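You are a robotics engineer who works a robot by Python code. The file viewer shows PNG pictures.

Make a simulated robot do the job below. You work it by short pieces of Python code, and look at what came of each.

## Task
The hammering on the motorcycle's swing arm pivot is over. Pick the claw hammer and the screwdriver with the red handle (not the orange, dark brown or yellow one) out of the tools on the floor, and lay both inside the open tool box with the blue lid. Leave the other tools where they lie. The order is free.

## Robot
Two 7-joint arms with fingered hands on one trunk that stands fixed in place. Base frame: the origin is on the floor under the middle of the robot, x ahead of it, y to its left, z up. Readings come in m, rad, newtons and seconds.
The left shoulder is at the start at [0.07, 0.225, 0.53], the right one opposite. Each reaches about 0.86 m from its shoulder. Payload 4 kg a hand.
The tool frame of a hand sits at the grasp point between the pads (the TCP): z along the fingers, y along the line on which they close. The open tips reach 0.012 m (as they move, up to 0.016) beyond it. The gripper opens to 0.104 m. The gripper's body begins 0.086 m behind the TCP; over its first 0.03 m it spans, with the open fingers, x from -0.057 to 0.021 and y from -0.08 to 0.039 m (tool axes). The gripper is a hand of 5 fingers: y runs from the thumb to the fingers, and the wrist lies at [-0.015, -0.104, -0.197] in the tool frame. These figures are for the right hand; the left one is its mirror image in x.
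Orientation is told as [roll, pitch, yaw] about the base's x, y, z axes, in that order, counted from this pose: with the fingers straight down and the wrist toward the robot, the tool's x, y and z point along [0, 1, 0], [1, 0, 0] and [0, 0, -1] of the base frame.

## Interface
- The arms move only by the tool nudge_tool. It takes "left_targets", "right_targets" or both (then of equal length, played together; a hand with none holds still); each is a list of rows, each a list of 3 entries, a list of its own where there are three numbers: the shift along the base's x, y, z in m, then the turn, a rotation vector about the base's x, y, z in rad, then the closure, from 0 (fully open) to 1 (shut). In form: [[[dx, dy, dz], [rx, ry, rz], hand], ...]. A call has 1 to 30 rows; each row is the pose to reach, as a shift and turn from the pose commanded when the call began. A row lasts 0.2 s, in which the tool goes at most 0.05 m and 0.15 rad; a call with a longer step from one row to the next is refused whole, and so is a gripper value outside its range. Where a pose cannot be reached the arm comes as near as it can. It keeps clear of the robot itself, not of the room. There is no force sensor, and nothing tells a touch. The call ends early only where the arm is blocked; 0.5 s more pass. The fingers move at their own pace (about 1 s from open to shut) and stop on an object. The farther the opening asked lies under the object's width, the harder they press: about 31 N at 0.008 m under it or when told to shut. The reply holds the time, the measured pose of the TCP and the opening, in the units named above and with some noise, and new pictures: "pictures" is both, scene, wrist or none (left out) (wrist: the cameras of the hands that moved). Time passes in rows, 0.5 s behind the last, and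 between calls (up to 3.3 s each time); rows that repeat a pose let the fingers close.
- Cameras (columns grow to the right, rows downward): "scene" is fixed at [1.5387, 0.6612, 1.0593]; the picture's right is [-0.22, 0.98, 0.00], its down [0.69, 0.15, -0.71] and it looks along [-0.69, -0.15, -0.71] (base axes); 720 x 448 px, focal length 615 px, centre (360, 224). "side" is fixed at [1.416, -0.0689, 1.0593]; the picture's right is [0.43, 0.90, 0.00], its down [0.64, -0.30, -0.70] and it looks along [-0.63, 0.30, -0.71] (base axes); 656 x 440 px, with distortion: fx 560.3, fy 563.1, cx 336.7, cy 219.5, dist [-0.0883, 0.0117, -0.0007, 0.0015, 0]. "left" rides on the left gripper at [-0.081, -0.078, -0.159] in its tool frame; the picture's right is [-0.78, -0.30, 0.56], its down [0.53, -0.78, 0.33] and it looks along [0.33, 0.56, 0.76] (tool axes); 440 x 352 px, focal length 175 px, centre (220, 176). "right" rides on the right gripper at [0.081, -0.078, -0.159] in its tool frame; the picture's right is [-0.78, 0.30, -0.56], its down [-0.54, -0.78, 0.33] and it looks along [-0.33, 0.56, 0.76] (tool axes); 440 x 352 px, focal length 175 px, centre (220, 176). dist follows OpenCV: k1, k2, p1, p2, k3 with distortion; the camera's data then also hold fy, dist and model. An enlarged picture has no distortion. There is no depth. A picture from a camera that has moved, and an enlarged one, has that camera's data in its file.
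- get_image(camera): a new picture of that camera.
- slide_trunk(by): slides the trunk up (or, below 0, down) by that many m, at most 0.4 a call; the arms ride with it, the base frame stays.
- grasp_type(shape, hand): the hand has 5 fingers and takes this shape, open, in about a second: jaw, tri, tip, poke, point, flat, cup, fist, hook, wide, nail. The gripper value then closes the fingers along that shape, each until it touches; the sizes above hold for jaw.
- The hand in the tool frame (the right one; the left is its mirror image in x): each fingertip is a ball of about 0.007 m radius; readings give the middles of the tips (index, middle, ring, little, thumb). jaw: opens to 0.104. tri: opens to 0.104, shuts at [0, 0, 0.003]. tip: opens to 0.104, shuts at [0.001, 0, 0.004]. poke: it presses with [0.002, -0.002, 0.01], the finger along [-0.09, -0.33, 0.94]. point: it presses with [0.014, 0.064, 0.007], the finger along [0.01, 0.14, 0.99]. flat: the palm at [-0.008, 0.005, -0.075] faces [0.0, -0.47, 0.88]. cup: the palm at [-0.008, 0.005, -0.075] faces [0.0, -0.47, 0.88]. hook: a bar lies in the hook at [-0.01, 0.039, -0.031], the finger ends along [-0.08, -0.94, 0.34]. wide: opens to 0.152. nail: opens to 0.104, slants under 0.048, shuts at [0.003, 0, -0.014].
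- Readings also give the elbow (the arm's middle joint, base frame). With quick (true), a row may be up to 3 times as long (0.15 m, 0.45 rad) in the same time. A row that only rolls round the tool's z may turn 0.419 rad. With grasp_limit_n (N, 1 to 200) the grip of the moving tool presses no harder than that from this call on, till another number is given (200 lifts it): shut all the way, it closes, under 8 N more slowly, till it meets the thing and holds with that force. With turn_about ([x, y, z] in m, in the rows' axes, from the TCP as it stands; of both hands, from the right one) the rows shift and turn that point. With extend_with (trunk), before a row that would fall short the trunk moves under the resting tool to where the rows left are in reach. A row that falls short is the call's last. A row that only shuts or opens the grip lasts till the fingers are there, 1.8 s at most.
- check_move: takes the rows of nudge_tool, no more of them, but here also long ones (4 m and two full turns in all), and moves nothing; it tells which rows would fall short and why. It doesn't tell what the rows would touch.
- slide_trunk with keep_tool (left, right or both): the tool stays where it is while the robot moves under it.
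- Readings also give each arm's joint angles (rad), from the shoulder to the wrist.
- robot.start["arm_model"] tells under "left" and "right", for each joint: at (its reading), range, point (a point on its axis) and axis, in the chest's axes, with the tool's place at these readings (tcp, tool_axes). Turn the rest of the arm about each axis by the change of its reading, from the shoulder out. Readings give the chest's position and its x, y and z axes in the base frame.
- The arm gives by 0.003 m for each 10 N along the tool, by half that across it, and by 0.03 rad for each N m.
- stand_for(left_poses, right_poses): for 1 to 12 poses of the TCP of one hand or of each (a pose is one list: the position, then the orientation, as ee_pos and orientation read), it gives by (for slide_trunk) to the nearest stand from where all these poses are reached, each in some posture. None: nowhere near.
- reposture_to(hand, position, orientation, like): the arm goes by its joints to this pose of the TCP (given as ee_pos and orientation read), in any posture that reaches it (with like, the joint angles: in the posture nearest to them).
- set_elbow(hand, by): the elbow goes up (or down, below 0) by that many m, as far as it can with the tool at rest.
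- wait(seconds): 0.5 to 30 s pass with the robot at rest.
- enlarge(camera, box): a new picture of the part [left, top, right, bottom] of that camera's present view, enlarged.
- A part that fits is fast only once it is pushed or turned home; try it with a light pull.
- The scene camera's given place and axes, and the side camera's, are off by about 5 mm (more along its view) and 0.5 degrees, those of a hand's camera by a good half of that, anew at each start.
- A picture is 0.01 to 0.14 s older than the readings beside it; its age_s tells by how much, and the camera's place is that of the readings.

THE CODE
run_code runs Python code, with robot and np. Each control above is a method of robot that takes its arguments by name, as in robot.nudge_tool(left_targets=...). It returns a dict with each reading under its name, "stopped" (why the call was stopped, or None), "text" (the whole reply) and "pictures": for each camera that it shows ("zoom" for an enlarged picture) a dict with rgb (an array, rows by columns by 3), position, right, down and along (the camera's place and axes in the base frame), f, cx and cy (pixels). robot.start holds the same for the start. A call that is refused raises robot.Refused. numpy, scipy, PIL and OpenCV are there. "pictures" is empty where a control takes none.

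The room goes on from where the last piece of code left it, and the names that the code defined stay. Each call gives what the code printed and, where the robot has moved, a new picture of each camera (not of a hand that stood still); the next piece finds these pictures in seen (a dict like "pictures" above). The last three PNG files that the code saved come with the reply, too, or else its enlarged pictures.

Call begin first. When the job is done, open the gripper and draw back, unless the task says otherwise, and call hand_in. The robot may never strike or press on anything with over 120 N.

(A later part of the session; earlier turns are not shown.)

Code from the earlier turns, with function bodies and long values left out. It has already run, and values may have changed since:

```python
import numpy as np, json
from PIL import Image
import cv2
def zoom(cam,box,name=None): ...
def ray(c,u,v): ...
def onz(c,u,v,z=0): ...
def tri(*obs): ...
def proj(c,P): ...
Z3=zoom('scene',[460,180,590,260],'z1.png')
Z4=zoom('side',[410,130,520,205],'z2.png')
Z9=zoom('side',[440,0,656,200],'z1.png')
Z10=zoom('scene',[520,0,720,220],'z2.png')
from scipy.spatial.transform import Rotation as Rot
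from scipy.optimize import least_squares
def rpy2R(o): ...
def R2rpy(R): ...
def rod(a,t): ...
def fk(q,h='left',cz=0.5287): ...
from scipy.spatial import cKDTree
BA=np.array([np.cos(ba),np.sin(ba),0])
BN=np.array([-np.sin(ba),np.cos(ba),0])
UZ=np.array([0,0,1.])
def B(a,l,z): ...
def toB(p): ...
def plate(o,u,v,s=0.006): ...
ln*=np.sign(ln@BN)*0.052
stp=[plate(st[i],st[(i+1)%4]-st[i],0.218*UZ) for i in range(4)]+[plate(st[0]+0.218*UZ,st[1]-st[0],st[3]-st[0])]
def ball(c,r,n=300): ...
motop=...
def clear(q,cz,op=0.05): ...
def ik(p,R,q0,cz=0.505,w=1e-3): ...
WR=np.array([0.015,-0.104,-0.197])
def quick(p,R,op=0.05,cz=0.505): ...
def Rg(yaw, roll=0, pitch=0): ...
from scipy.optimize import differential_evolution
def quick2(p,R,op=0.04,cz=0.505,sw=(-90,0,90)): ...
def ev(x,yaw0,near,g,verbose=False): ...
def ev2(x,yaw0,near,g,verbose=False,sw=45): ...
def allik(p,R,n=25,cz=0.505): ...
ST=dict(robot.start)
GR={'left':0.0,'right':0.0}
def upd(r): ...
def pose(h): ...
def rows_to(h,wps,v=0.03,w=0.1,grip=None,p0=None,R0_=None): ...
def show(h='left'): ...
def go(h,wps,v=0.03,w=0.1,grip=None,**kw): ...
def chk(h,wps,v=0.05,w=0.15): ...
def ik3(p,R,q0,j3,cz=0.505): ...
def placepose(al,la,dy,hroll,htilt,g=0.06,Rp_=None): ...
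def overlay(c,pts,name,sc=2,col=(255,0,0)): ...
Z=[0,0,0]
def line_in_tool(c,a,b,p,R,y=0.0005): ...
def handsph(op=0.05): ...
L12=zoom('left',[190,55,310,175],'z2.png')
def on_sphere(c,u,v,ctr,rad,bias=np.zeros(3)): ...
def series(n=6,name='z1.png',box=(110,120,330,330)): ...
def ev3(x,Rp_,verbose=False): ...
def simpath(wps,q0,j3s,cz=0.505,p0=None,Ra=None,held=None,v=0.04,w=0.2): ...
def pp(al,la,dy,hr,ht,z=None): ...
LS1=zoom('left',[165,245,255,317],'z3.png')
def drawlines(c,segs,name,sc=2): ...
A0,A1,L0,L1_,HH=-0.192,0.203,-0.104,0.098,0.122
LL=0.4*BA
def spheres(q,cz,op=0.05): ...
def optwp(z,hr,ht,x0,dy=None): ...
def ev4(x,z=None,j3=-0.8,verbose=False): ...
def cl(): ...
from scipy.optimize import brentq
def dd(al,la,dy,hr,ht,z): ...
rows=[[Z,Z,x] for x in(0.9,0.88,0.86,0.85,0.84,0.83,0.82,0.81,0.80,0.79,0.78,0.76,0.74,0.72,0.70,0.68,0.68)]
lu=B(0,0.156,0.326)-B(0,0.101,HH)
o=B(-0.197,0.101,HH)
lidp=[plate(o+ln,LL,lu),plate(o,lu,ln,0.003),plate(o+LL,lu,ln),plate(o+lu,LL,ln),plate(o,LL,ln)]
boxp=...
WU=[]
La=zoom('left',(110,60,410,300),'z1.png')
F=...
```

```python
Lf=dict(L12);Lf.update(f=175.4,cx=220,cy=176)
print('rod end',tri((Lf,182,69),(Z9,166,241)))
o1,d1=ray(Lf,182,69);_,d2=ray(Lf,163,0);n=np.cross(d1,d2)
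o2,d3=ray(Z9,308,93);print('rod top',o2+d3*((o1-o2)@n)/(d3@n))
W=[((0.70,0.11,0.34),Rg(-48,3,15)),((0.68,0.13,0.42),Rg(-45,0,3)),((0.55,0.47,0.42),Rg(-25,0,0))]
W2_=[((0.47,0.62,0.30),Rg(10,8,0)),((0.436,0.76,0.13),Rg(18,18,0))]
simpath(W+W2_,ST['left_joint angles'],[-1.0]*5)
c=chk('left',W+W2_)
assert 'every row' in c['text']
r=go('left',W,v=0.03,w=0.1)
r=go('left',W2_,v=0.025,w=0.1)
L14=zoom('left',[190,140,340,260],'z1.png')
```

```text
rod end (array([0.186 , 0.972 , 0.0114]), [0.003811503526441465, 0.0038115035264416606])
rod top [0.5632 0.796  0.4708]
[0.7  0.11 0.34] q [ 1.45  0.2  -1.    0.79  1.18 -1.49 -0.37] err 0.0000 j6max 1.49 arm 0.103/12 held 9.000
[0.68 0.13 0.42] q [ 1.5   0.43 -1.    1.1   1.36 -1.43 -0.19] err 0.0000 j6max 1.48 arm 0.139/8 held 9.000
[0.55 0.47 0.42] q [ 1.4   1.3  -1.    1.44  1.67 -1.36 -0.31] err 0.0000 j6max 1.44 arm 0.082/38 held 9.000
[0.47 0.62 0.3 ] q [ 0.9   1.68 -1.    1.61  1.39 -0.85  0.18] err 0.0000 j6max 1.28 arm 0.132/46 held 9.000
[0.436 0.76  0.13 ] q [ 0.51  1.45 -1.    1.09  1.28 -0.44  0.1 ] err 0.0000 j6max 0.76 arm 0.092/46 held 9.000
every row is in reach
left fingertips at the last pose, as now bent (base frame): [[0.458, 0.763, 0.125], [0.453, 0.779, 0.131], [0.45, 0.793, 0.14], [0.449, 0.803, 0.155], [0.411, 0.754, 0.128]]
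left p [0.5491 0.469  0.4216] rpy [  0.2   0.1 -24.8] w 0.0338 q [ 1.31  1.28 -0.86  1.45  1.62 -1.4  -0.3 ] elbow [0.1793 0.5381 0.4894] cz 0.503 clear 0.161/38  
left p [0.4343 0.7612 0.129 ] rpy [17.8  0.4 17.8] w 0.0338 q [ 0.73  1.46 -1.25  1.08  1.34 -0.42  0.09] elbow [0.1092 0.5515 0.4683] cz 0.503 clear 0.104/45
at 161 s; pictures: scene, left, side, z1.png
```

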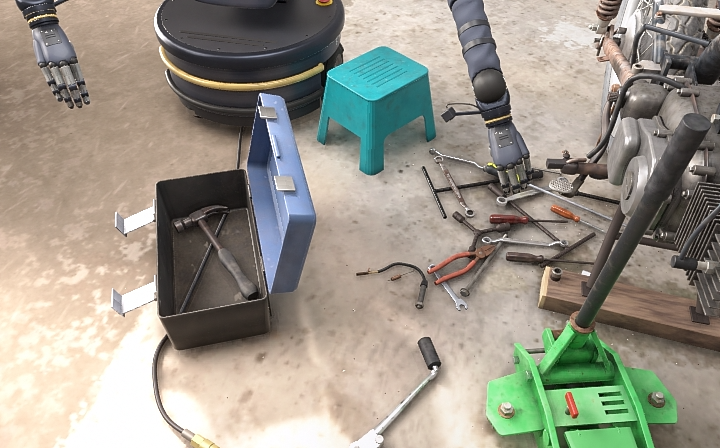

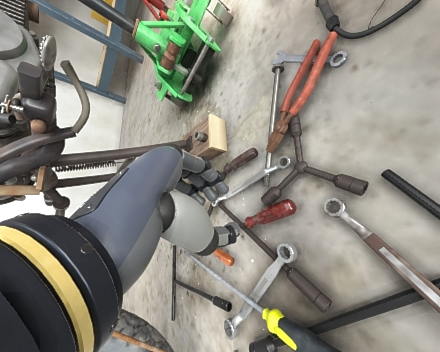

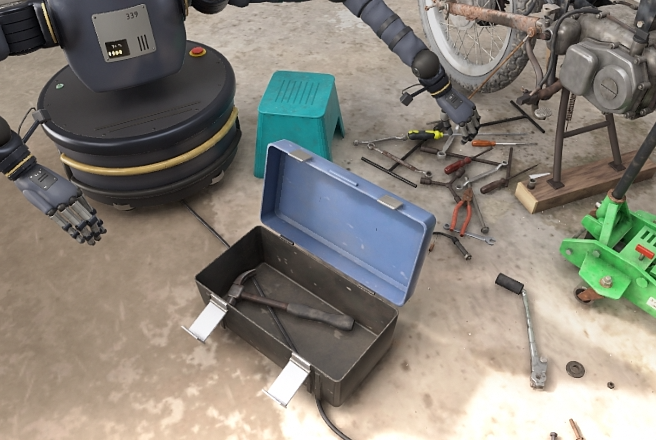

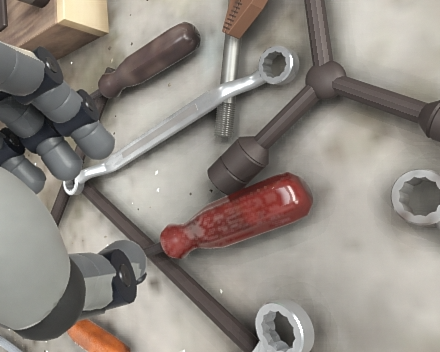

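```python
print('pivot',tri((Z10,505,180),(Z9,320,78)))
r=upd(robot.grasp_type(shape='tip',hand='left'));GR['left']=0;print(ST['left_fingertips'])
r=upd(robot.nudge_tool(left_targets=[[Z,Z,0.68]]));GR['left']=0.68;show();print(ST['left_fingertips'])
L15=zoom('left',[200,165,310,253],'z1.png')
Image.fromarray(cv2.resize(L15['rgb'],None,fx=2,fy=2,interpolation=cv2.INTER_CUBIC)).save('z1.png')
Zs=zoom('scene',[460,120,590,240],'z2.png')
Zd=zoom('side',[420,80,520,180],'z3.png')
```

```text
pivot (array([0.461 , 0.9103, 0.4205]), [0.003892602817468589, 0.0038926028174685297])
[[-0.0001, 0.057, 0.0034], [0.0088, -0.0049, -0.0441], [0.0257, -0.0077, -0.0503], [0.036, -0.009, -0.0561], [-0.0001, -0.0583, 0.0022]]
left p [0.4343 0.7615 0.1294] rpy [17.8  0.3 17.7] w 0.0313 q [ 0.73  1.46 -1.25  1.08  1.34 -0.42  0.09] elbow [0.1092 0.5515 0.4683] cz 0.503 clear 0.104/45  
[[-0.0004, 0.023, 0.0043], [0.0096, -0.0041, -0.0467], [0.0254, -0.0072, -0.0554], [0.0366, -0.0081, -0.0619], [0.0003, -0.024, 0.0027]]
at 164 s; pictures: scene, side, z1.png, z2.png, z3.png
```

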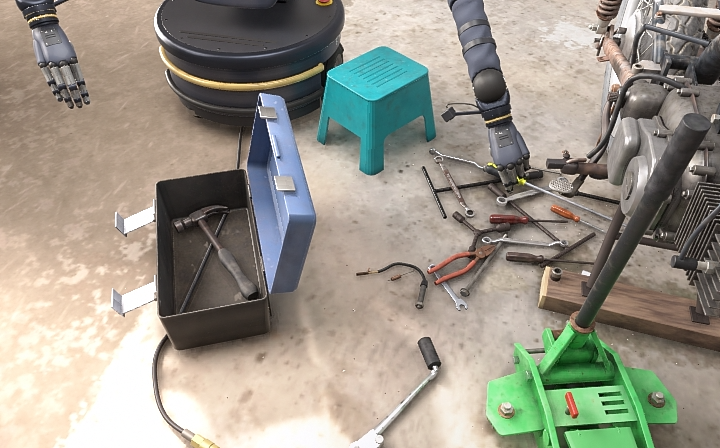

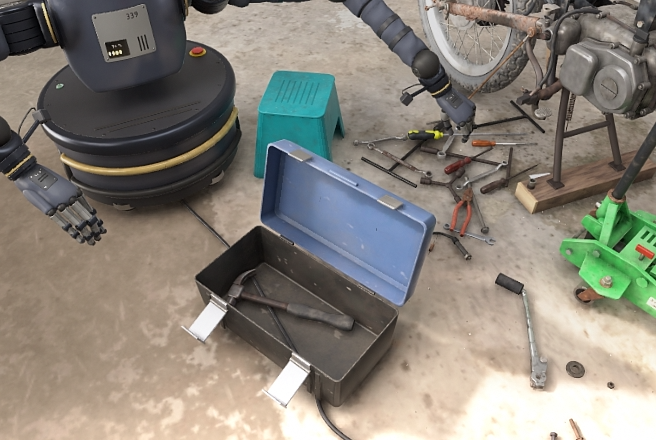

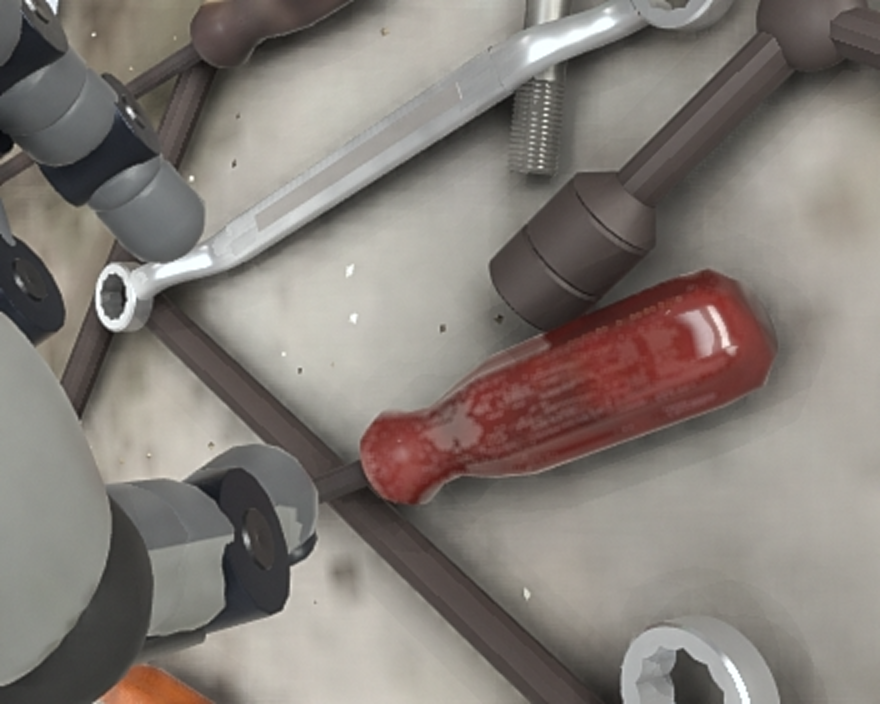

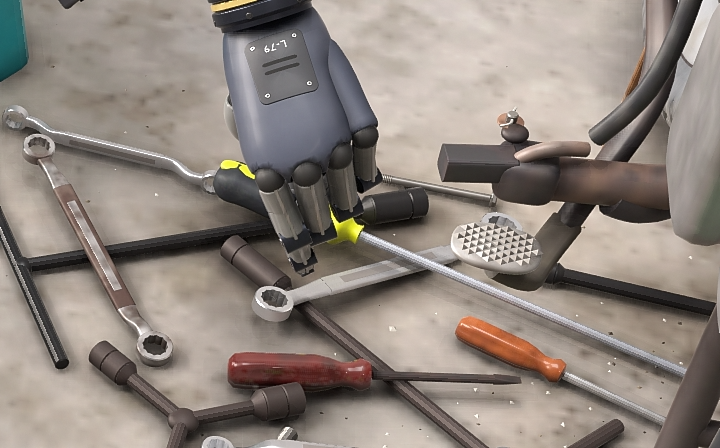

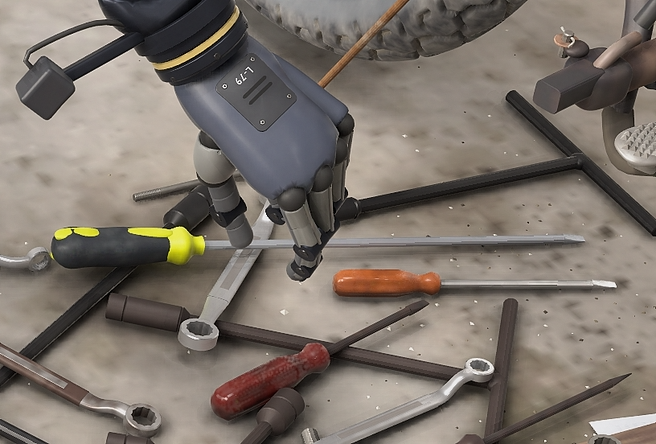

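```python
p,R=pose('left');tp=np.array(ST['left_fingertips']);print('proj tips',proj(L15,p+tp[[0,4]]@R.T)*2)
def corr(c,x):
    M=np.stack([c['right'],c['down'],c['along']],1);M2=M@Rot.from_rotvec(x[:3]).as_matrix()
    d=dict(c);d.update(position=np.array(c['position'])+M@x[3:6],right=M2[:,0],down=M2[:,1],along=M2[:,2]);return d
obs={'ring2':[(LS1,202,272),(L12,101,219),(L14,282,325)],'ring1':[(LS1,318,183),(L12,134,323),(L14,422,197)],'ring3':[(LS1,251,29),(L12,269,273),(L14,276,65)],'ring4':[(LS1,35,68),(L12,300,39),(L14,71,184)],'hub':[(LS1,282,64),(L12,231,303),(L14,327,80)],
'sA':[(LS1,126,84),(L15,175,135)],'sB':[(LS1,123.5,102.5),(L15,176.5,159)],'sC':[(LS1,153.5,118),(L15,221.5,164)],'sD':[(LS1,159,222),(L15,263.5,296.5)]}
keys=list(obs);X0=np.array([tri(*obs[k])[0] for k in keys]);print(X0)
tipw=p+tp[0]@R.T
def res(v):
    x=v[:6];X=v[6:].reshape(-1,3);r=[x[:3]/0.006,x[3:]/0.003]
    for k,P in zip(keys,X):
        for c,u,w in obs[k]: r.append((proj(corr(c,x),P)[0]-[u,w])/c['f']/0.004)
        if k[0]=='s': r.append([(P[2]-0.0007)/0.001])
    r.append((proj(corr(L15,x),tipw)[0]-[81,109])/L15['f']/0.006)
    return np.concatenate(r)
s=least_squares(res,np.r_[np.zeros(6),X0.ravel()]);CX=s.x[:6];print(CX,np.sqrt(np.mean(s.fun**2)));print(dict(zip(keys,s.x[6:].reshape(-1,3))));print(proj(corr(L15,CX),p+tp[[0,4]]@R.T)*2)
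cS,c12,c15=corr(LS1,CX),corr(L12,CX),corr(L15,CX)
for k,a,b,c in[('butt',(246,154),(172,260),(372,158)),('collar',(127,168),(190,153),(200,228)),('tip',(11,181),(209,42),None),('sockmid',(190,115),(211,208),(277,133))]:
    o_=[(cS,*a),(c12,*b)]+([(c15,*c)] if c else []);print(k,tri(*o_))
```

```text
proj tips [[163.6353 234.5971]
 [260.6865 538.4692]]
[[ 0.3832  0.7618  0.0233]
 [ 0.4289  0.6926  0.0076]
 [ 0.5117  0.7383  0.0085]
 [ 0.4889  0.915   0.0147]
 [ 0.4925  0.7156  0.008 ]
 [ 0.4805  0.8474 -0.0056]
 [ 0.4689  0.8494 -0.0064]
 [ 0.4602  0.8232 -0.007 ]
 [ 0.4003  0.8185 -0.0127]]
[-0.0022 -0.002  -0.001   0.0005  0.0008 -0.003 ] 0.34552553676952447
{'ring2': array([0.3798, 0.7633, 0.0205]), 'ring1': array([0.4263, 0.6925, 0.0048]), 'ring3': array([0.5103, 0.7392, 0.0061]), 'ring4': array([0.4868, 0.919 , 0.0116]), 'hub': array([0.4912, 0.7159, 0.0057]), 'sA': array([0.4768, 0.8429, 0.0007]), 'sB': array([0.4652, 0.8443, 0.0007]), 'sC': array([0.4566, 0.8179, 0.0007]), 'sD': array([0.3982, 0.8089, 0.0007])}
[[162.8157 224.141 ]
 [257.4104 521.8174]]
butt (array([0.4407, 0.7421, 0.0072]), [0.0013473534625386792, 0.0002476672034110994, 0.001397234949330179])
collar (array([0.429 , 0.8278, 0.0111]), [0.0010256524249063603, 0.0011696979800993068, 0.0005218143146729579])
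tip (array([0.4157, 0.9264, 0.0141]), [0.0002769447845599454, 0.0002769447845600156])
sockmid (array([0.4602, 0.7802, 0.0111]), [0.0006002401084850416, 0.0005891194662332187, 0.0011888689057989207])
at 164 s; pictures: none, as the robot has not moved
```

```python
CX2=np.array([0,0,0,0,0,0.])
def P15(u,v,z,c=None): return onz(c15 if c is None else c,u/2,v/2,z)
a=P15(735,325,0.0125);b=P15(400,457,0.015);print(a,b,np.degrees(np.arctan2(*(b-a)[1::-1])),np.linalg.norm(b-a))
print('raw',P15(735,325,0.0125,L15),P15(400,457,0.015,L15))
SU=(b-a);SU[2]=0;SU/=np.linalg.norm(SU);SL=np.array([SU[1],-SU[0],0]);S0=a-0.010*SU;S0[2]=0
def toS(p): return np.array([(p-S0)@SU,(p-S0)@SL,p[2]])
for n,(u,v,z) in dict(top=(545,335,0.014),bot=(590,455,0.014),shoulder1=(487,360,0.014),shoulder2=(530,473,0.014),neck1=(430,410,0.015),neck2=(445,482,0.015),col1=(388,413,0.015),col2=(415,503,0.015),sockA=(490,267,0.012),sockB=(540,330,0.012),sockC=(577,174,0.012),sockD=(655,240,0.012),T1=(170,325,0.006),T2=(400,530,0.0075),T3=(560,685,0.009),ring2=(700,680,0.026)).items(): print(n,toS(P15(u,v,z)))
```

```text
[0.4394 0.7429 0.0125] [0.4287 0.8249 0.015 ] 97.4369764645322 0.08273831212679454
raw [0.4414 0.7437 0.0125] [0.4309 0.8251 0.015 ]
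top [0.0482 0.012  0.014 ]
bot [ 0.0471 -0.0131  0.014 ]
shoulder1 [0.0637 0.0121 0.014 ]
shoulder2 [ 0.0618 -0.0124  0.014 ]
neck1 [0.0811 0.0069 0.015 ]
neck2 [ 0.0825 -0.0083  0.015 ]
col1 [0.0927 0.0099 0.015 ]
col2 [ 0.092  -0.0102  0.015 ]
sockA [0.0573 0.0307 0.012 ]
sockB [0.0503 0.0139 0.012 ]
sockC [0.0302 0.0402 0.012 ]
sockD [0.0191 0.0208 0.012 ]
T1 [0.1673 0.0586 0.006 ]
T2 [ 0.1045 -0.0132  0.0075]
T3 [ 0.0734 -0.0512  0.009 ]
ring2 [ 0.0327 -0.0557  0.026 ]
at 164 s; pictures: none, as the robot has not moved
```

```python
ps=S0+0.0665*SU+0.0*SL
for yaw,roll in[(13,20),(13,23),(13,26),(18,20),(18,23)]:
    print(yaw,roll,np.linalg.norm(ps+[0,0,0.012]+Rg(yaw,roll,-2)@WR-np.array([0.0706,0.2245,0.504])))
Rs=Rg(13,25,-2)
c=chk('left',[(ps+[0,0,0.045],Rs),(ps+[0,0,0.011],Rs)])
assert 'every row' in c['text']
r=go('left',[(ps+[0,0,0.045],Rs)],v=0.015,w=0.05,grip=0.66)
def look(name='z1.png',box=(190,160,300,248),zt=0.0122):
    c=zoom('left',list(box));cc=corr(c,CX);p,R=pose('left');tp=np.array(ST['left_fingertips'])[[0,4]]
    overlay(cc,np.vstack([p+tp@R.T,np.array([p[0],p[1],zt])+tp@R.T]),name);return c,cc
L16,c16=look()
Zs=zoom('scene',[470,180,570,250],'z2.png')
Zd=zoom('side',[430,125,510,190],'z3.png')
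```

```text
13 20 0.6415452784976823
13 23 0.6365729823911404
13 26 0.6321055723184084
18 20 0.638302934313171
18 23 0.6339948009387659
every row is in reach
left fingertips at the last pose, as now bent (base frame): [[0.456, 0.806, 0.008], [0.431, 0.786, 0.057], [0.425, 0.796, 0.071], [0.422, 0.804, 0.083], [0.41, 0.795, 0.007]]
left p [0.4342 0.7994 0.0449] rpy [24.8 -2.1 13.2] w 0.0362 q [ 0.61  1.2  -1.23  0.66  1.75 -0.18 -0.5 ] elbow [0.1578 0.5246 0.3961] cz 0.504 clear 0.102/14
at 166 s; pictures: scene, left, side, z1.png, z2.png, z3.png
```

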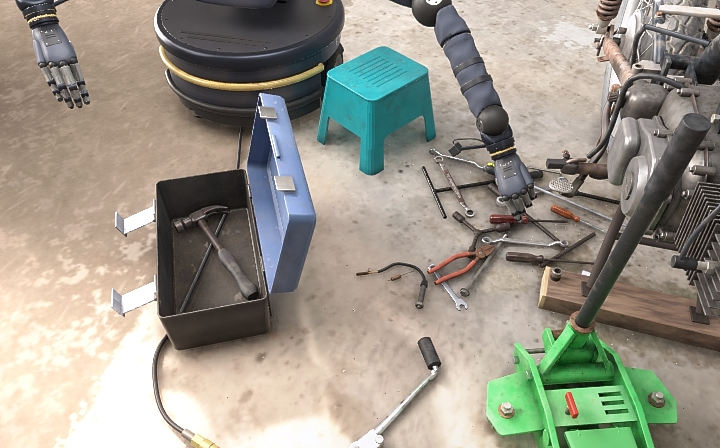

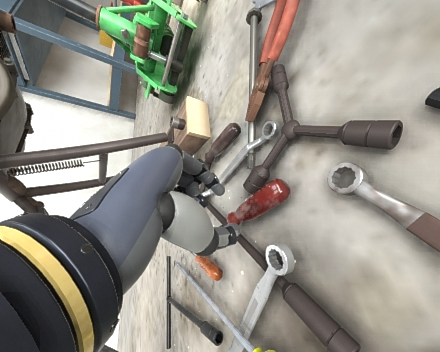

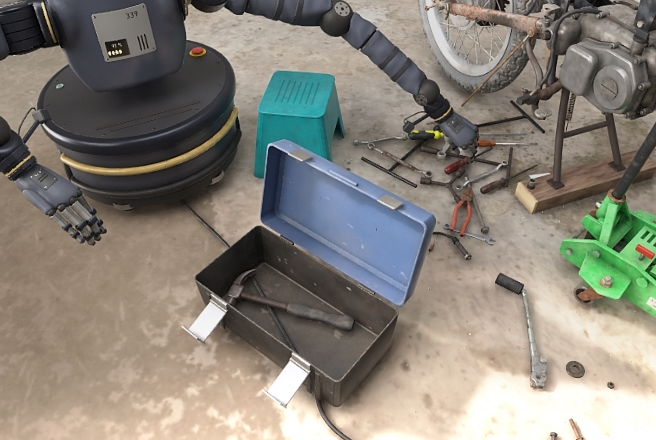

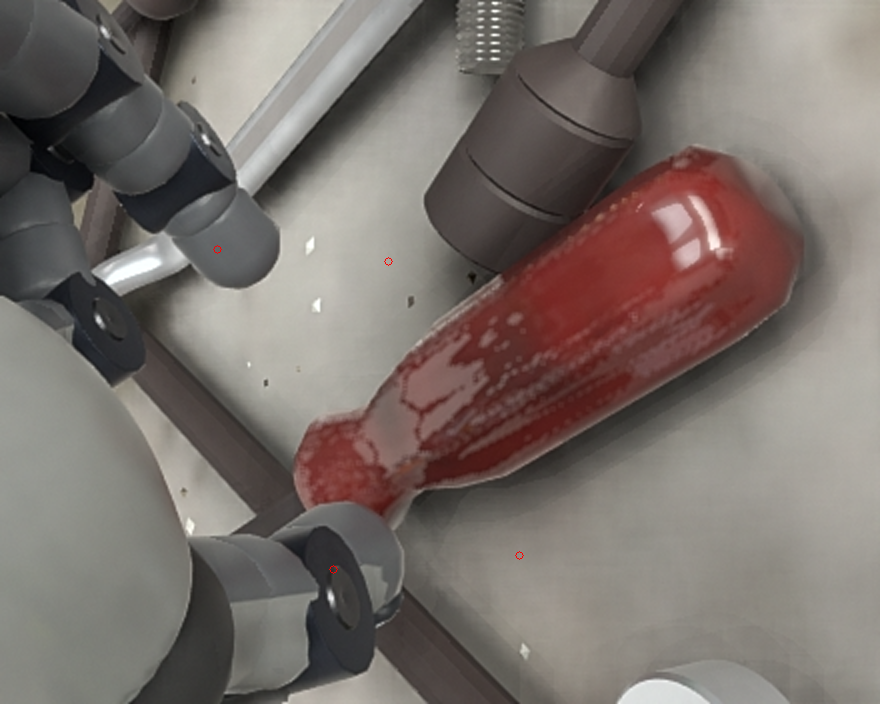

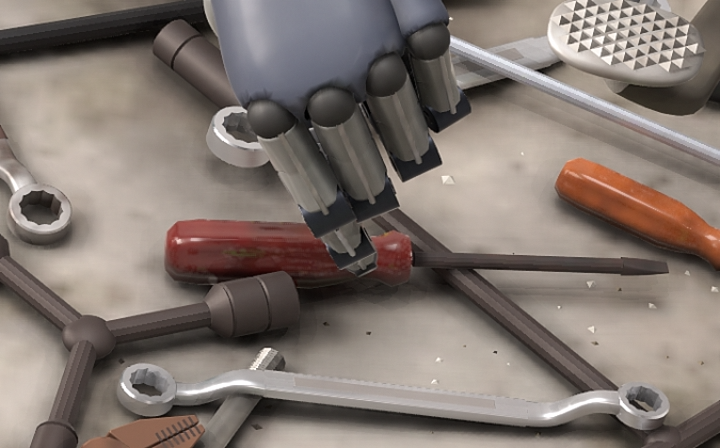

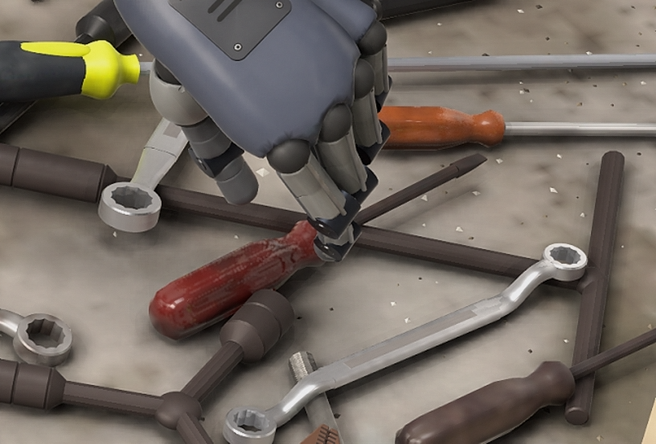

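```python
def P16(u,v,z): return onz(c16,(u-20)/2,(v+5)/2,z)
for n,(u,v,z) in dict(butt=(748,215,0.0125),top=(560,232,0.0135),bot=(640,395,0.0135),shoulder1=(430,335,0.014),shoulder2=(500,478,0.014),neck1=(365,410,0.015),neck2=(420,490,0.015),sockA=(426,203,0.012),sockC=(515,58,0.012),sockD=(640,125,0.012),T1=(150,365,0.006),T2=(470,680,0.008)).items(): print(n,toS(P16(u,v,z)))
p,R=pose('left');print([toS(x) for x in p+np.array(ST['left_fingertips'])[[0,4]]@R.T],toS(p))
```

```text
butt [ 0.0089 -0.0016  0.0125]
top [0.0368 0.0116 0.0135]
bot [ 0.0337 -0.0141  0.0135]
shoulder1 [0.0679 0.0109 0.014 ]
shoulder2 [ 0.0626 -0.014   0.014 ]
neck1 [0.0868 0.0067 0.015 ]
neck2 [ 0.079  -0.0096  0.015 ]
sockA [0.062  0.0312 0.012 ]
sockC [0.0345 0.0403 0.012 ]
sockD [0.0186 0.0179 0.012 ]
T1 [0.1659 0.0514 0.006 ]
T2 [ 0.088  -0.0357  0.008 ]
[array([0.0715, 0.0269, 0.0429]), array([ 0.0645, -0.0241,  0.0417])] [0.0667 0.0021 0.0449]
at 166 s; pictures: none, as the robot has not moved
```

```python
ps=S0+0.0695*SU-0.001*SL
r=go('left',[(ps+[0,0,0.032],Rs)],v=0.006,w=0.05,grip=0.66)
p,R=pose('left');print([toS(x) for x in p+np.array(ST['left_fingertips'])[[0,4]]@R.T],toS(p))
r=go('left',[(ps+[0,0,0.0135],Rs)],v=0.004,w=0.05)
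p,R=pose('left');print([toS(x) for x in p+np.array(ST['left_fingertips'])[[0,4]]@R.T],toS(p))
L16,c16=look(box=(180,150,290,238))
Zs=zoom('scene',[470,180,570,250],'z2.png')
Zd=zoom('side',[430,125,510,190],'z3.png')
```

```text
left p [0.4304 0.8021 0.0319] rpy [25.3 -2.1 13.1] w 0.0362 q [ 0.56  1.15 -1.14  0.59  1.84 -0.18 -0.66] elbow [0.1569 0.5192 0.3809] cz 0.504 clear 0.089/14  
[array([0.0747, 0.0235, 0.0299]), array([ 0.0678, -0.0275,  0.0287])] [ 0.0699 -0.0013  0.0319]
left p [0.4302 0.801  0.0134] rpy [24.9 -2.1 12.8] w 0.0362 q [ 0.52  1.05 -0.93  0.43  1.98 -0.24 -0.98] elbow [0.1697 0.5013 0.352 ] cz 0.504 clear 0.066/13  
[array([0.0735, 0.0231, 0.0114]), array([ 0.0668, -0.0278,  0.0102])] [ 0.0688 -0.0016  0.0134]
at 168 s; pictures: scene, left, side, z1.png, z2.png, z3.png
```

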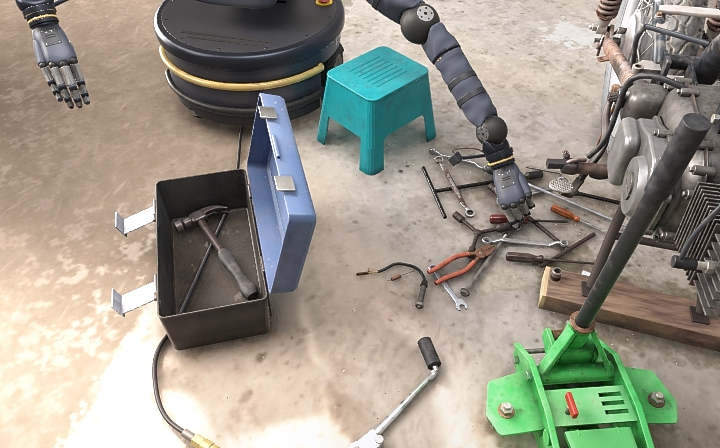

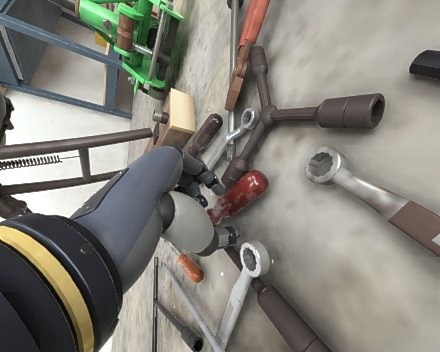

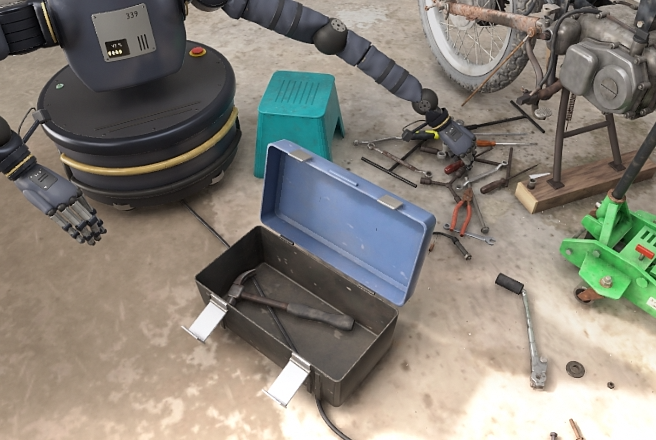

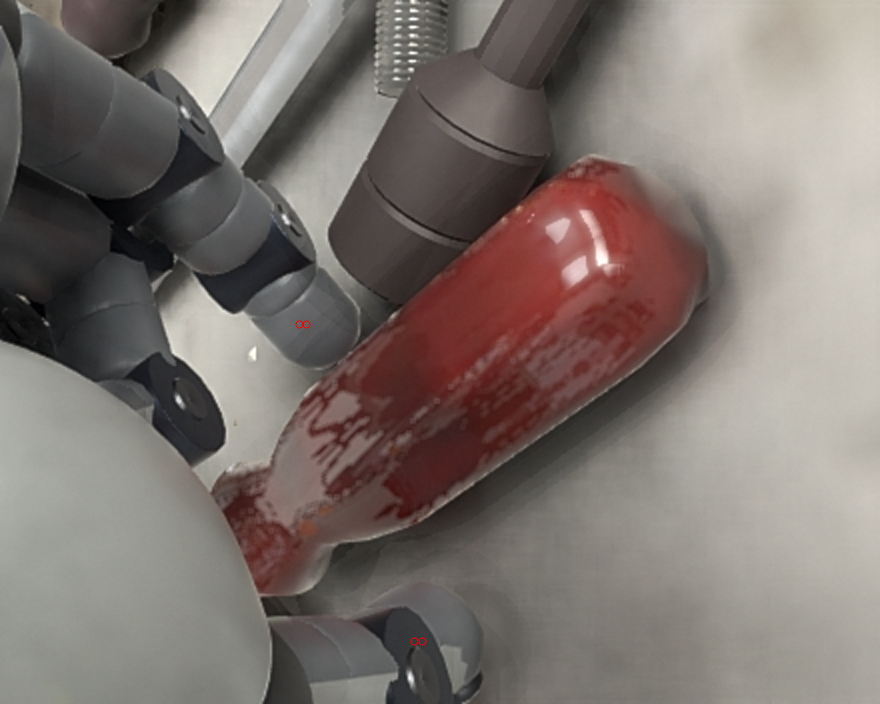

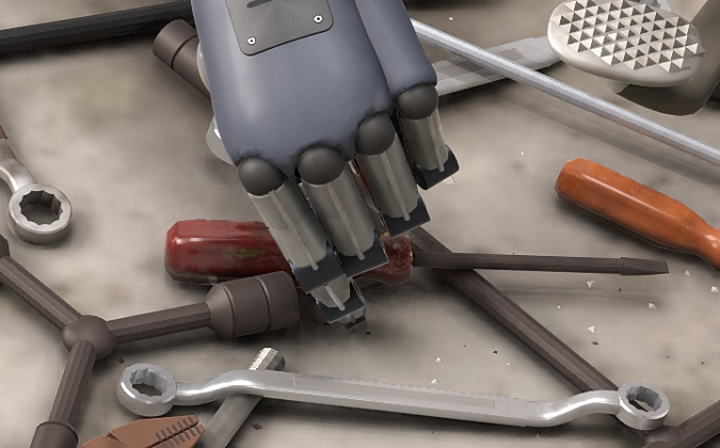

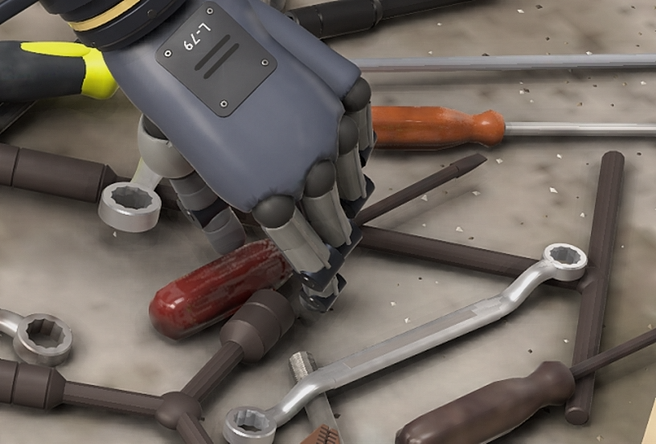

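```python
d=[0,0,-0.0015]
r=upd(robot.nudge_tool(left_targets=[[d,Z,x] for x in(0.68,0.71,0.74,0.77,0.80,1,1,1)],grasp_limit_n=7));GR['left']=1.0;show();print(ST['left_fingertips'])
bx2=(170,140,310,252)
La=zoom('left',bx2)
p,R=pose('left');PG_S,RG_S=p,R
r=go('left',[(p+[-0.002,0,0.025],R)],v=0.004);print(ST['left_fingertips'])
Lb=zoom('left',bx2)
r=upd(robot.wait(seconds=2.5));show();print(ST['left_fingertips'])
Lc=zoom('left',bx2)
Image.fromarray(np.hstack([La['rgb'],Lb['rgb'],Lc['rgb']])).save('z1.png')
Zs=zoom('scene',[470,180,570,250],'z2.png')
Zd=zoom('side',[430,125,510,190],'z3.png')
```

```text
left p [0.4297 0.8002 0.013 ] rpy [24.9 -2.1 12.9] w 0.0217 q [ 0.52  1.04 -0.92  0.42  1.98 -0.24 -1.  ] elbow [0.1714 0.5018 0.3528] cz 0.504 clear 0.065/13  
[[-0.0017, 0.0145, 0.0029], [0.0083, -0.0023, -0.0547], [0.0251, -0.0066, -0.0621], [0.0356, -0.0069, -0.0672], [0.0009, -0.016, 0.0019]]
left p [0.428  0.8006 0.0368] rpy [25.  -2.2 12.9] w 0.0151 q [ 0.55  1.18 -1.13  0.62  1.82 -0.19 -0.63] elbow [0.15   0.5197 0.3872] cz 0.504 clear 0.093/14  
[[-0.0005, 0.0095, 0.0019], [0.0084, -0.0024, -0.0579], [0.0252, -0.0035, -0.065], [0.0369, -0.0054, -0.0695], [-0.0008, -0.01, 0.0008]]
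left p [0.4278 0.8007 0.0368] rpy [25.  -2.2 12.9] w 0.0118 q [ 0.54  1.18 -1.13  0.62  1.82 -0.19 -0.63] elbow [0.151  0.5206 0.3882] cz 0.504 clear 0.093/14  
[[-0.0022, 0.0082, 0.003], [0.0084, -0.0024, -0.0579], [0.0252, -0.0035, -0.065], [0.037, -0.0062, -0.0693], [-0.001, -0.0087, 0.0009]]
at 175 s; pictures: scene, left, side, z1.png, z2.png, z3.png
```

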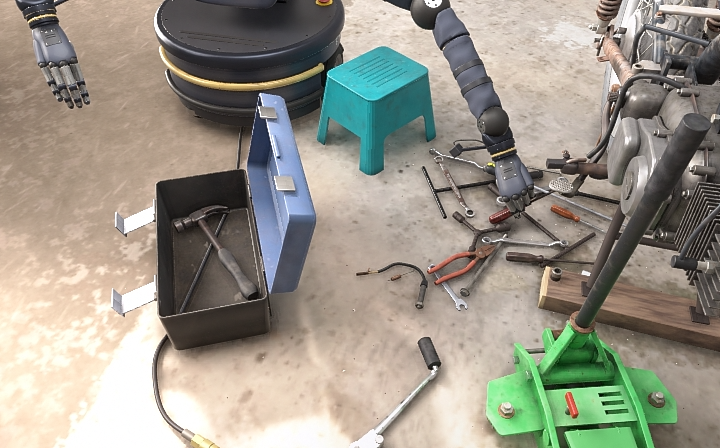

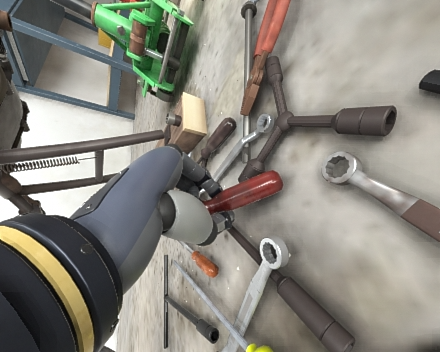

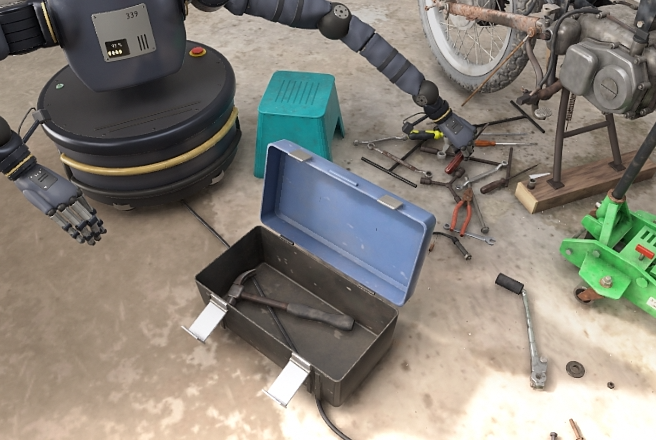

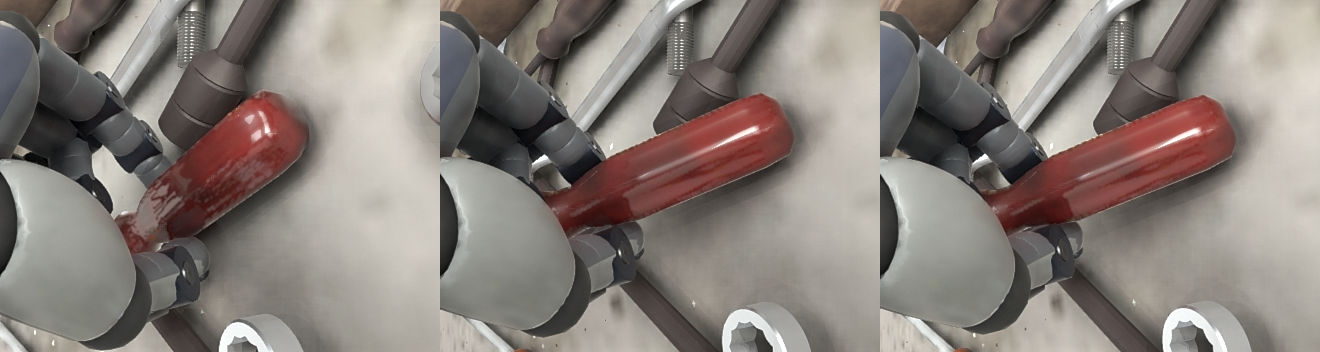

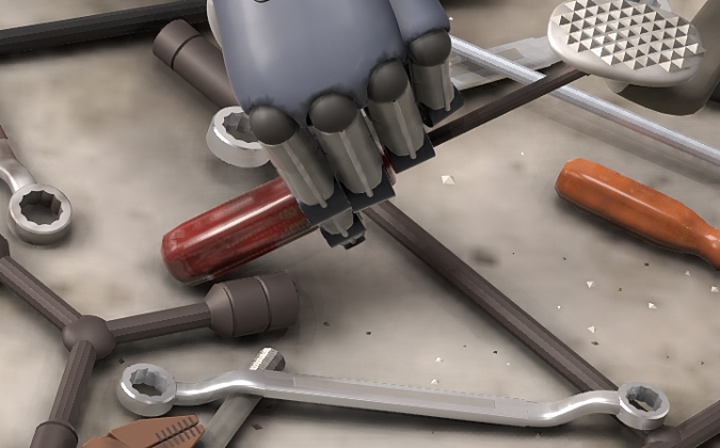

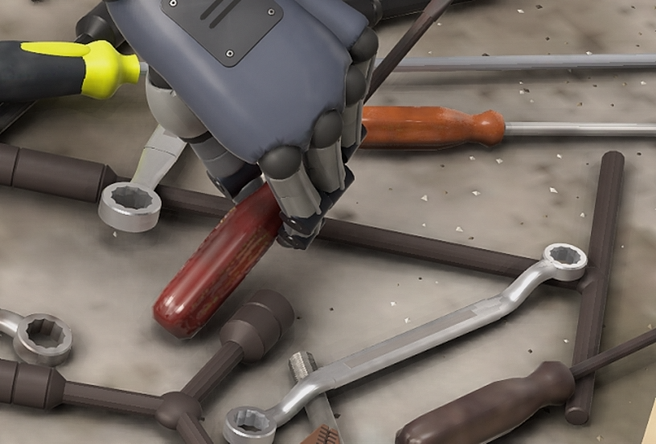

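```python
p,R=pose('left')
r=go('left',[(p+[0,-0.005,0.03],R)],v=0.005);print(ST['left_fingertips'])
series(6,box=bx2)
Zs=zoom('scene',[470,165,570,245],'z2.png')
Zd=zoom('side',[425,105,515,185],'z3.png')
```

```text
left p [0.4282 0.7967 0.0656] rpy [25.  -2.2 12.9] w 0.0116 q [ 0.68  1.3  -1.37  0.8   1.54 -0.16 -0.21] elbow [0.1394 0.5377 0.425 ] cz 0.508 clear 0.115/45  
[[-0.0019, 0.0075, 0.0023], [0.0078, -0.0014, -0.0587], [0.0252, -0.0035, -0.065], [0.037, -0.0062, -0.0693], [-0.0011, -0.008, 0.001]]
177.1 0.0116 [[-2.0, 8.0, 2.0], [8.0, -1.0, -59.0], [25.0, -4.0, -65.0], [-1.0, -8.0, 1.0]]
177.6 0.0116 [[-2.0, 8.0, 2.0], [8.0, -1.0, -59.0], [25.0, -4.0, -65.0], [-1.0, -8.0, 1.0]]
178.1 0.0116 [[-2.0, 8.0, 2.0], [8.0, -1.0, -59.0], [25.0, -4.0, -65.0], [-1.0, -8.0, 1.0]]
178.6 0.0116 [[-2.0, 8.0, 2.0], [8.0, -1.0, -59.0], [25.0, -4.0, -65.0], [-1.0, -8.0, 1.0]]
179.1 0.0116 [[-2.0, 8.0, 2.0], [8.0, -1.0, -59.0], [25.0, -4.0, -65.0], [-1.0, -8.0, 1.0]]
179.6 0.0116 [[-2.0, 8.0, 2.0], [8.0, -1.0, -59.0], [25.0, -4.0, -65.0], [-1.0, -8.0, 1.0]]
at 180 s; pictures: scene, left, side, z1.png, z2.png, z3.png
```

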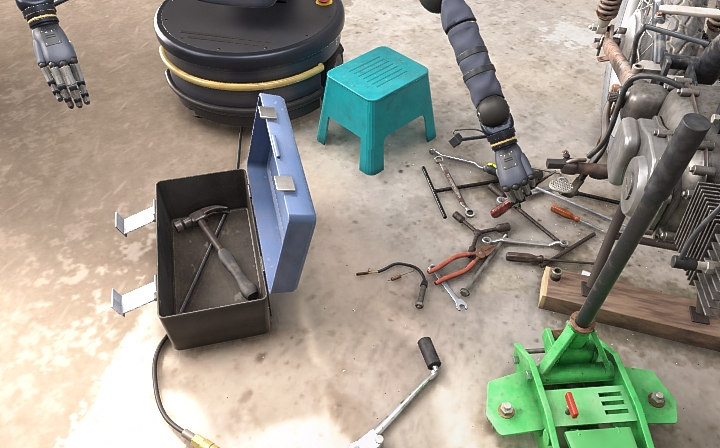

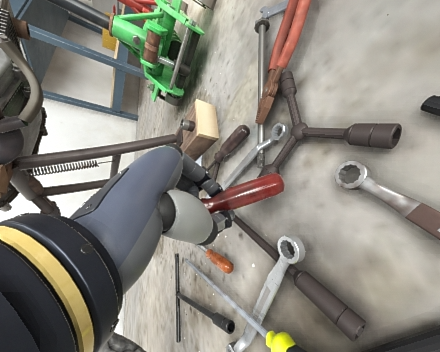

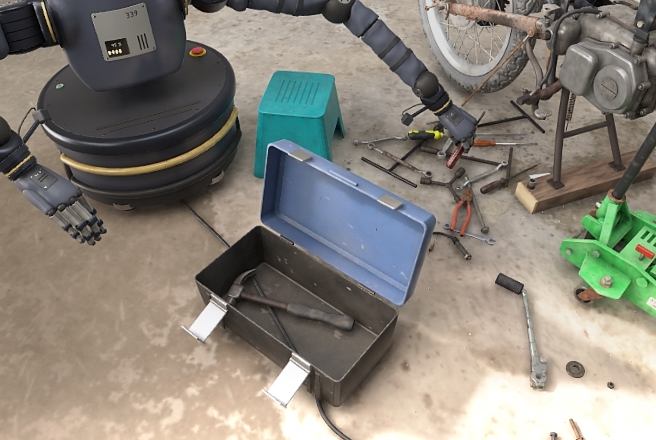

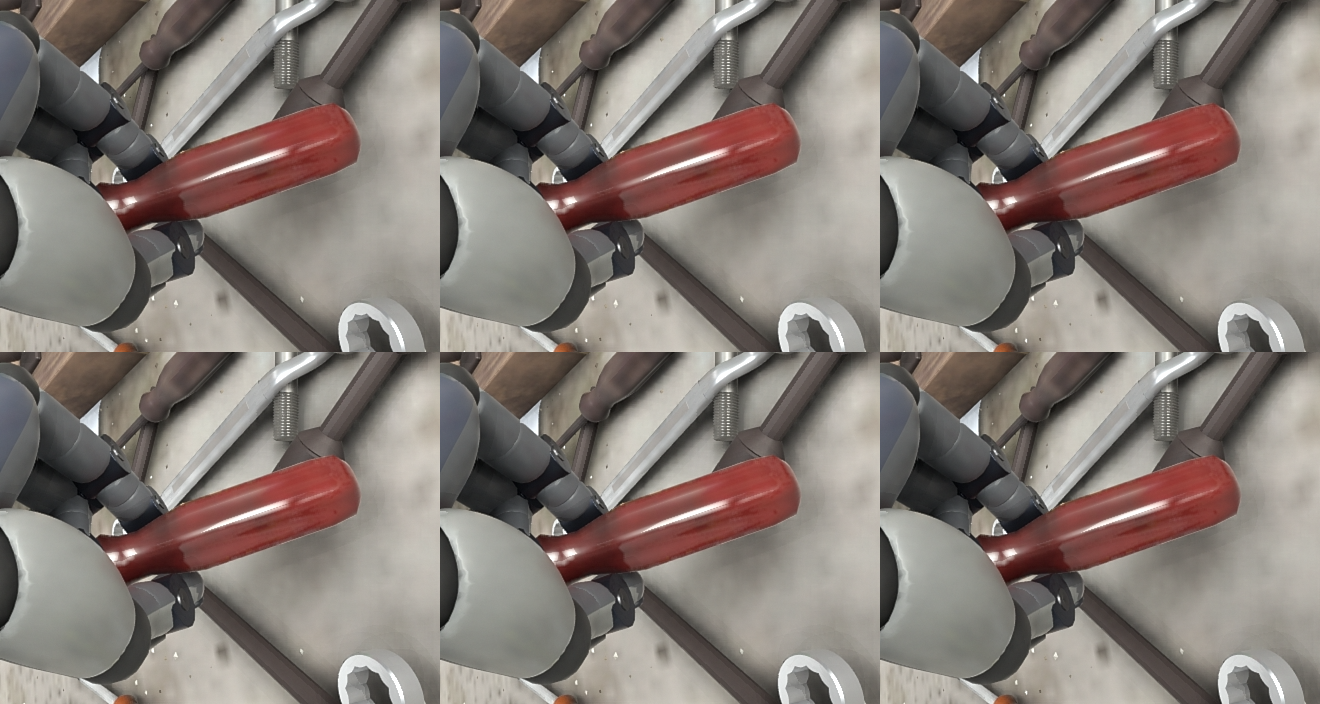

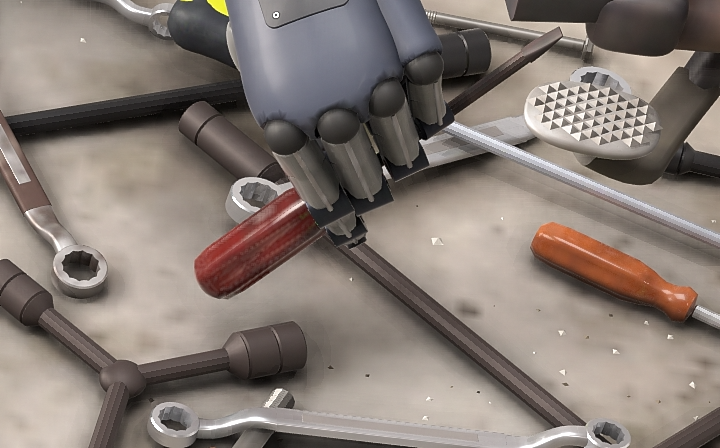

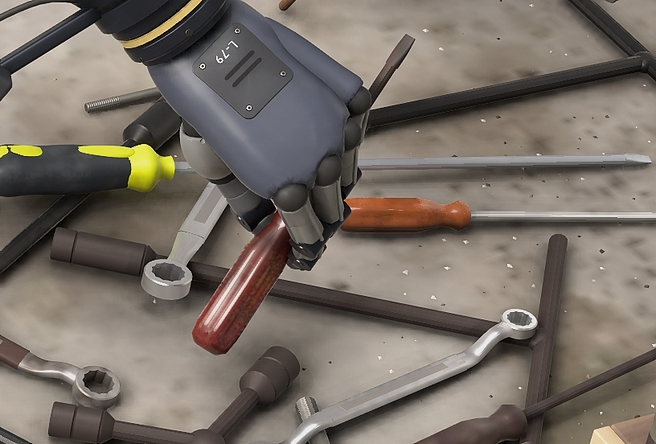

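```python
p,R=pose('left')
bs=tri((Z3,165,218),(Z4,205,248))[0];bias2=np.array([0.4415,0.7335,0.0125])-bs;print(bs,bias2)
bt=tri((Zs,203,280),(Zd,206,346));tp_=tri((Zs,560,31),(Zd,410,37));print(bt,tp_)
sb=R.T@(bt[0]+bias2-p);stp_=R.T@(tp_[0]+bias2-p);print('tool frame',sb,stp_,np.linalg.norm(sb-stp_))
ax=(stp_-sb)/np.linalg.norm(stp_-sb);print(ax, np.degrees(np.arcsin((R@ax)[2])))
SP=np.linspace(sb+0.012*ax,stp_,12);SR=np.array([0.0125]*5+[0.01]+[0.003]*6)
# hammer in box as obstacle
hb_=[B(-0.1369,-0.082,0.018),B(-0.152,-0.03,0.018),B(-0.165,0.01,0.018),B(-0.162,0.04,0.018)]
hl=np.vstack([np.linspace(hb_[0],hb_[1],8),np.linspace(hb_[1],hb_[3],8),np.linspace(hb_[1],B(-0.0326,0.0152,0.02),16),np.linspace(B(-0.0326,0.0152,0.02),B(0.11,0.066,0.02),20)])
hrad=np.r_[[0.017]*8,[0.012]*8,[0.009]*16,[0.016]*20]
def hamd(P,r): return (np.linalg.norm(P[:,None]-hl[None],axis=2)-hrad[None]-r[:,None]).min()
def handsph(op=0.05):
    s=[((0.015,-0.104,-0.197),0.045),((0.015,-0.074,-0.157),0.042),((0.015,-0.05,-0.125),0.04),((0.0,-0.02,-0.095),0.028),((0.035,-0.02,-0.095),0.025),
       ((-0.081,-0.078,-0.159),0.025),((-0.055,-0.09,-0.17),0.02),((0,-0.05,-0.075),0.022),((0,-0.045,-0.04),0.014),((0,-op/2-0.007,0.002),0.009)]
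    for x in(-0.005,): s+=[((x,0.02,-0.075),0.014),((x,0.03+op/4,-0.04),0.011),((x,op/2+0.007,0.002),0.009)]
    for x in(0.011,0.028,0.045): s+=[((x,0.02,-0.075),0.014),((x,0.028,-0.04),0.011),((x,0,-0.04),0.011)]
    return np.array([a for a,b in s]),np.array([b for a,b in s])
SH=np.array([0.0706,0.2245,0.504])
def ev5(x,z=0.028,verbose=False,wt=0.0003):
    al,la,yaw,roll,pitch=x;p=B(al,la,z);R=Rg(yaw,roll,pitch)
    d,ch,cs=quick2(p,R,op=0.03,cz=0.504,sw=(-30,));hs,hr=handsph(0.03)
    P=p+SP@R.T;a=R@ax;tilt=np.degrees(np.arcsin(a[2]))
    # footprint once flat
    ah=np.array([a[0],a[1],0]);ah/=np.linalg.norm(ah);Pf=p*[1,1,0]+np.linspace(-0.068,0.11,12)[:,None]*ah+[0,0,0.018]
    Pb=np.array([toB(v) for v in Pf]);fit=min((Pb[:,1]-SR).min()+0.1,0.082-(Pb[:,1]+SR).max(),(Pb[:,0]-SR).min()+0.18)
    hd=hamd(Pf,SR);hh=hamd(p+hs@R.T,hr)
    s=min(ch,cs[0]+0.008,fit+0.012,hd+0.015,hh+0.015)-5*max(0,d-0.640)-wt*abs(tilt)
    if verbose: print(np.array(x),'d %.4f ch %.3f arm %.3f fit %.3f sd-ham %.3f hand-ham %.3f tilt %.1f'%(d,ch,cs[0],fit,hd,hh,tilt))
    return -s
for yb in[(-100,-20),(80,160)]:
    for wt in(0.0001,0.0005):
        r=differential_evolution(ev5,[(-0.13,0.05),(-0.08,0.06),yb,(-40,40),(0,45)],args=(0.028,False,wt),maxiter=60,popsize=12,seed=1,polish=False);ev5(r.x,0.028,True)
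```

```text
[0.4345 0.7357 0.0123] [ 0.007  -0.0022  0.0002]
(array([0.4447, 0.7382, 0.0357]), [0.005560178816287434, 0.00556017881628752]) (array([0.414 , 0.8571, 0.1709]), [0.004764758967785283, 0.004764758967785145])
tool frame [-0.0716  0.0081  0.0002] [ 0.0969  0.01   -0.0703] 0.18266123212597102
[ 0.9223  0.0105 -0.3863] 47.747011273659794
[ -0.1079   0.0221 -91.482   -0.4156  38.3438] d 0.6373 ch 0.037 arm 0.011 fit 0.002 sd-ham -0.004 hand-ham -0.004 tilt 16.9
[ -0.1143   0.0208 -99.5656  -4.4282  34.1923] d 0.6397 ch 0.030 arm 0.013 fit -0.001 sd-ham -0.004 hand-ham -0.004 tilt 14.7
[ -0.0508  -0.0251  80.0179 -22.5552  12.4915] d 0.6165 ch 0.039 arm 0.009 fit 0.022 sd-ham -0.004 hand-ham 0.001 tilt 0.0
[ -0.0267  -0.0155  80.8898 -22.7601   4.9564] d 0.6345 ch 0.037 arm 0.027 fit 0.030 sd-ham -0.004 hand-ham -0.001 tilt -0.1
at 180 s; pictures: none, as the robot has not moved
```

```python
sb=np.array([-0.072,0.003,0.004]);stp_=np.array([0.099,0.005,-0.062]);ax=(stp_-sb)/np.linalg.norm(stp_-sb);SP=np.linspace(sb+0.012*ax,stp_,12)
def ev5(x,z=0.022,verbose=False,wt=0.0003):
    al,la,yaw,roll,pitch=x;p=B(al,la,z);R=Rg(yaw,roll,pitch)
    d,ch,cs=quick2(p,R,op=0.028,cz=0.504,sw=(-25,));hs,hr=handsph(0.028)
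    P=p+SP@R.T;a=R@ax;tilt=np.degrees(np.arcsin(a[2]))
    ah=np.array([a[0],a[1],0]);ah/=np.linalg.norm(ah);c0=p+R@np.array([0,0.004,-0.022]);Pf=c0*[1,1,0]+np.linspace(-0.066,0.105,12)[:,None]*ah+[0,0,0.018]
    Pb=np.array([toB(v) for v in Pf]);fit=min((Pb[:,1]-SR).min()+0.1,0.082-(Pb[:,1]+SR).max(),(Pb[:,0]-SR).min()+0.18)
    hd=hamd(np.linspace(Pf[0],Pf[-1],45),np.interp(np.linspace(0,11,45),np.arange(12),SR));hh=hamd(p+hs@R.T,hr)
    s=min(ch,cs[0]+0.008,fit+0.012,hd+0.015,hh+0.018)-5*max(0,d-0.640)-wt*abs(tilt)
    if verbose: print(np.array(x),'d %.4f ch %.3f arm %.3f fit %.3f sd-ham %.3f hand-ham %.3f tilt %.1f'%(d,ch,cs[0],fit,hd,hh,tilt),Pb[0],Pb[-1])
    return -s
for yb in[(85,105),(100,140)]:
    for wt in(0.0001,0.0005):
        r=differential_evolution(ev5,[(-0.08,0.06),(-0.08,0.02),yb,(-45,0),(-5,35)],args=(0.022,False,wt),maxiter=70,popsize=12,seed=2,polish=False);ev5(r.x,0.022,True)
```

```text
[ -0.0179  -0.0647 100.0274 -36.4718  34.9444] d 0.6400 ch 0.015 arm 0.031 fit 0.030 sd-ham -0.001 hand-ham -0.004 tilt -12.9 [ 0.0387 -0.0571  0.018 ] [-0.1307 -0.034   0.018 ]
[ -0.0527  -0.0407  85.124  -20.9817  10.6758] d 0.6393 ch 0.026 arm 0.053 fit 0.023 sd-ham -0.008 hand-ham 0.004 tilt 0.0 [ 0.0006 -0.0647  0.018 ] [-0.1448  0.0252  0.018 ]
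[ -0.0325  -0.0224 100.0316 -20.3246  24.8178] d 0.6394 ch 0.046 arm 0.014 fit 0.040 sd-ham -0.009 hand-ham -0.002 tilt 0.4 [ 0.0267 -0.0278  0.018 ] [-0.1368  0.0224  0.018 ]
[ -0.033   -0.0273 100.4919 -20.7943  26.3729] d 0.6391 ch 0.046 arm 0.014 fit 0.039 sd-ham -0.009 hand-ham -0.005 tilt 0.0 [ 0.0262 -0.0316  0.018 ] [-0.1378  0.0167  0.018 ]
at 180 s; pictures: none, as the robot has not moved
```

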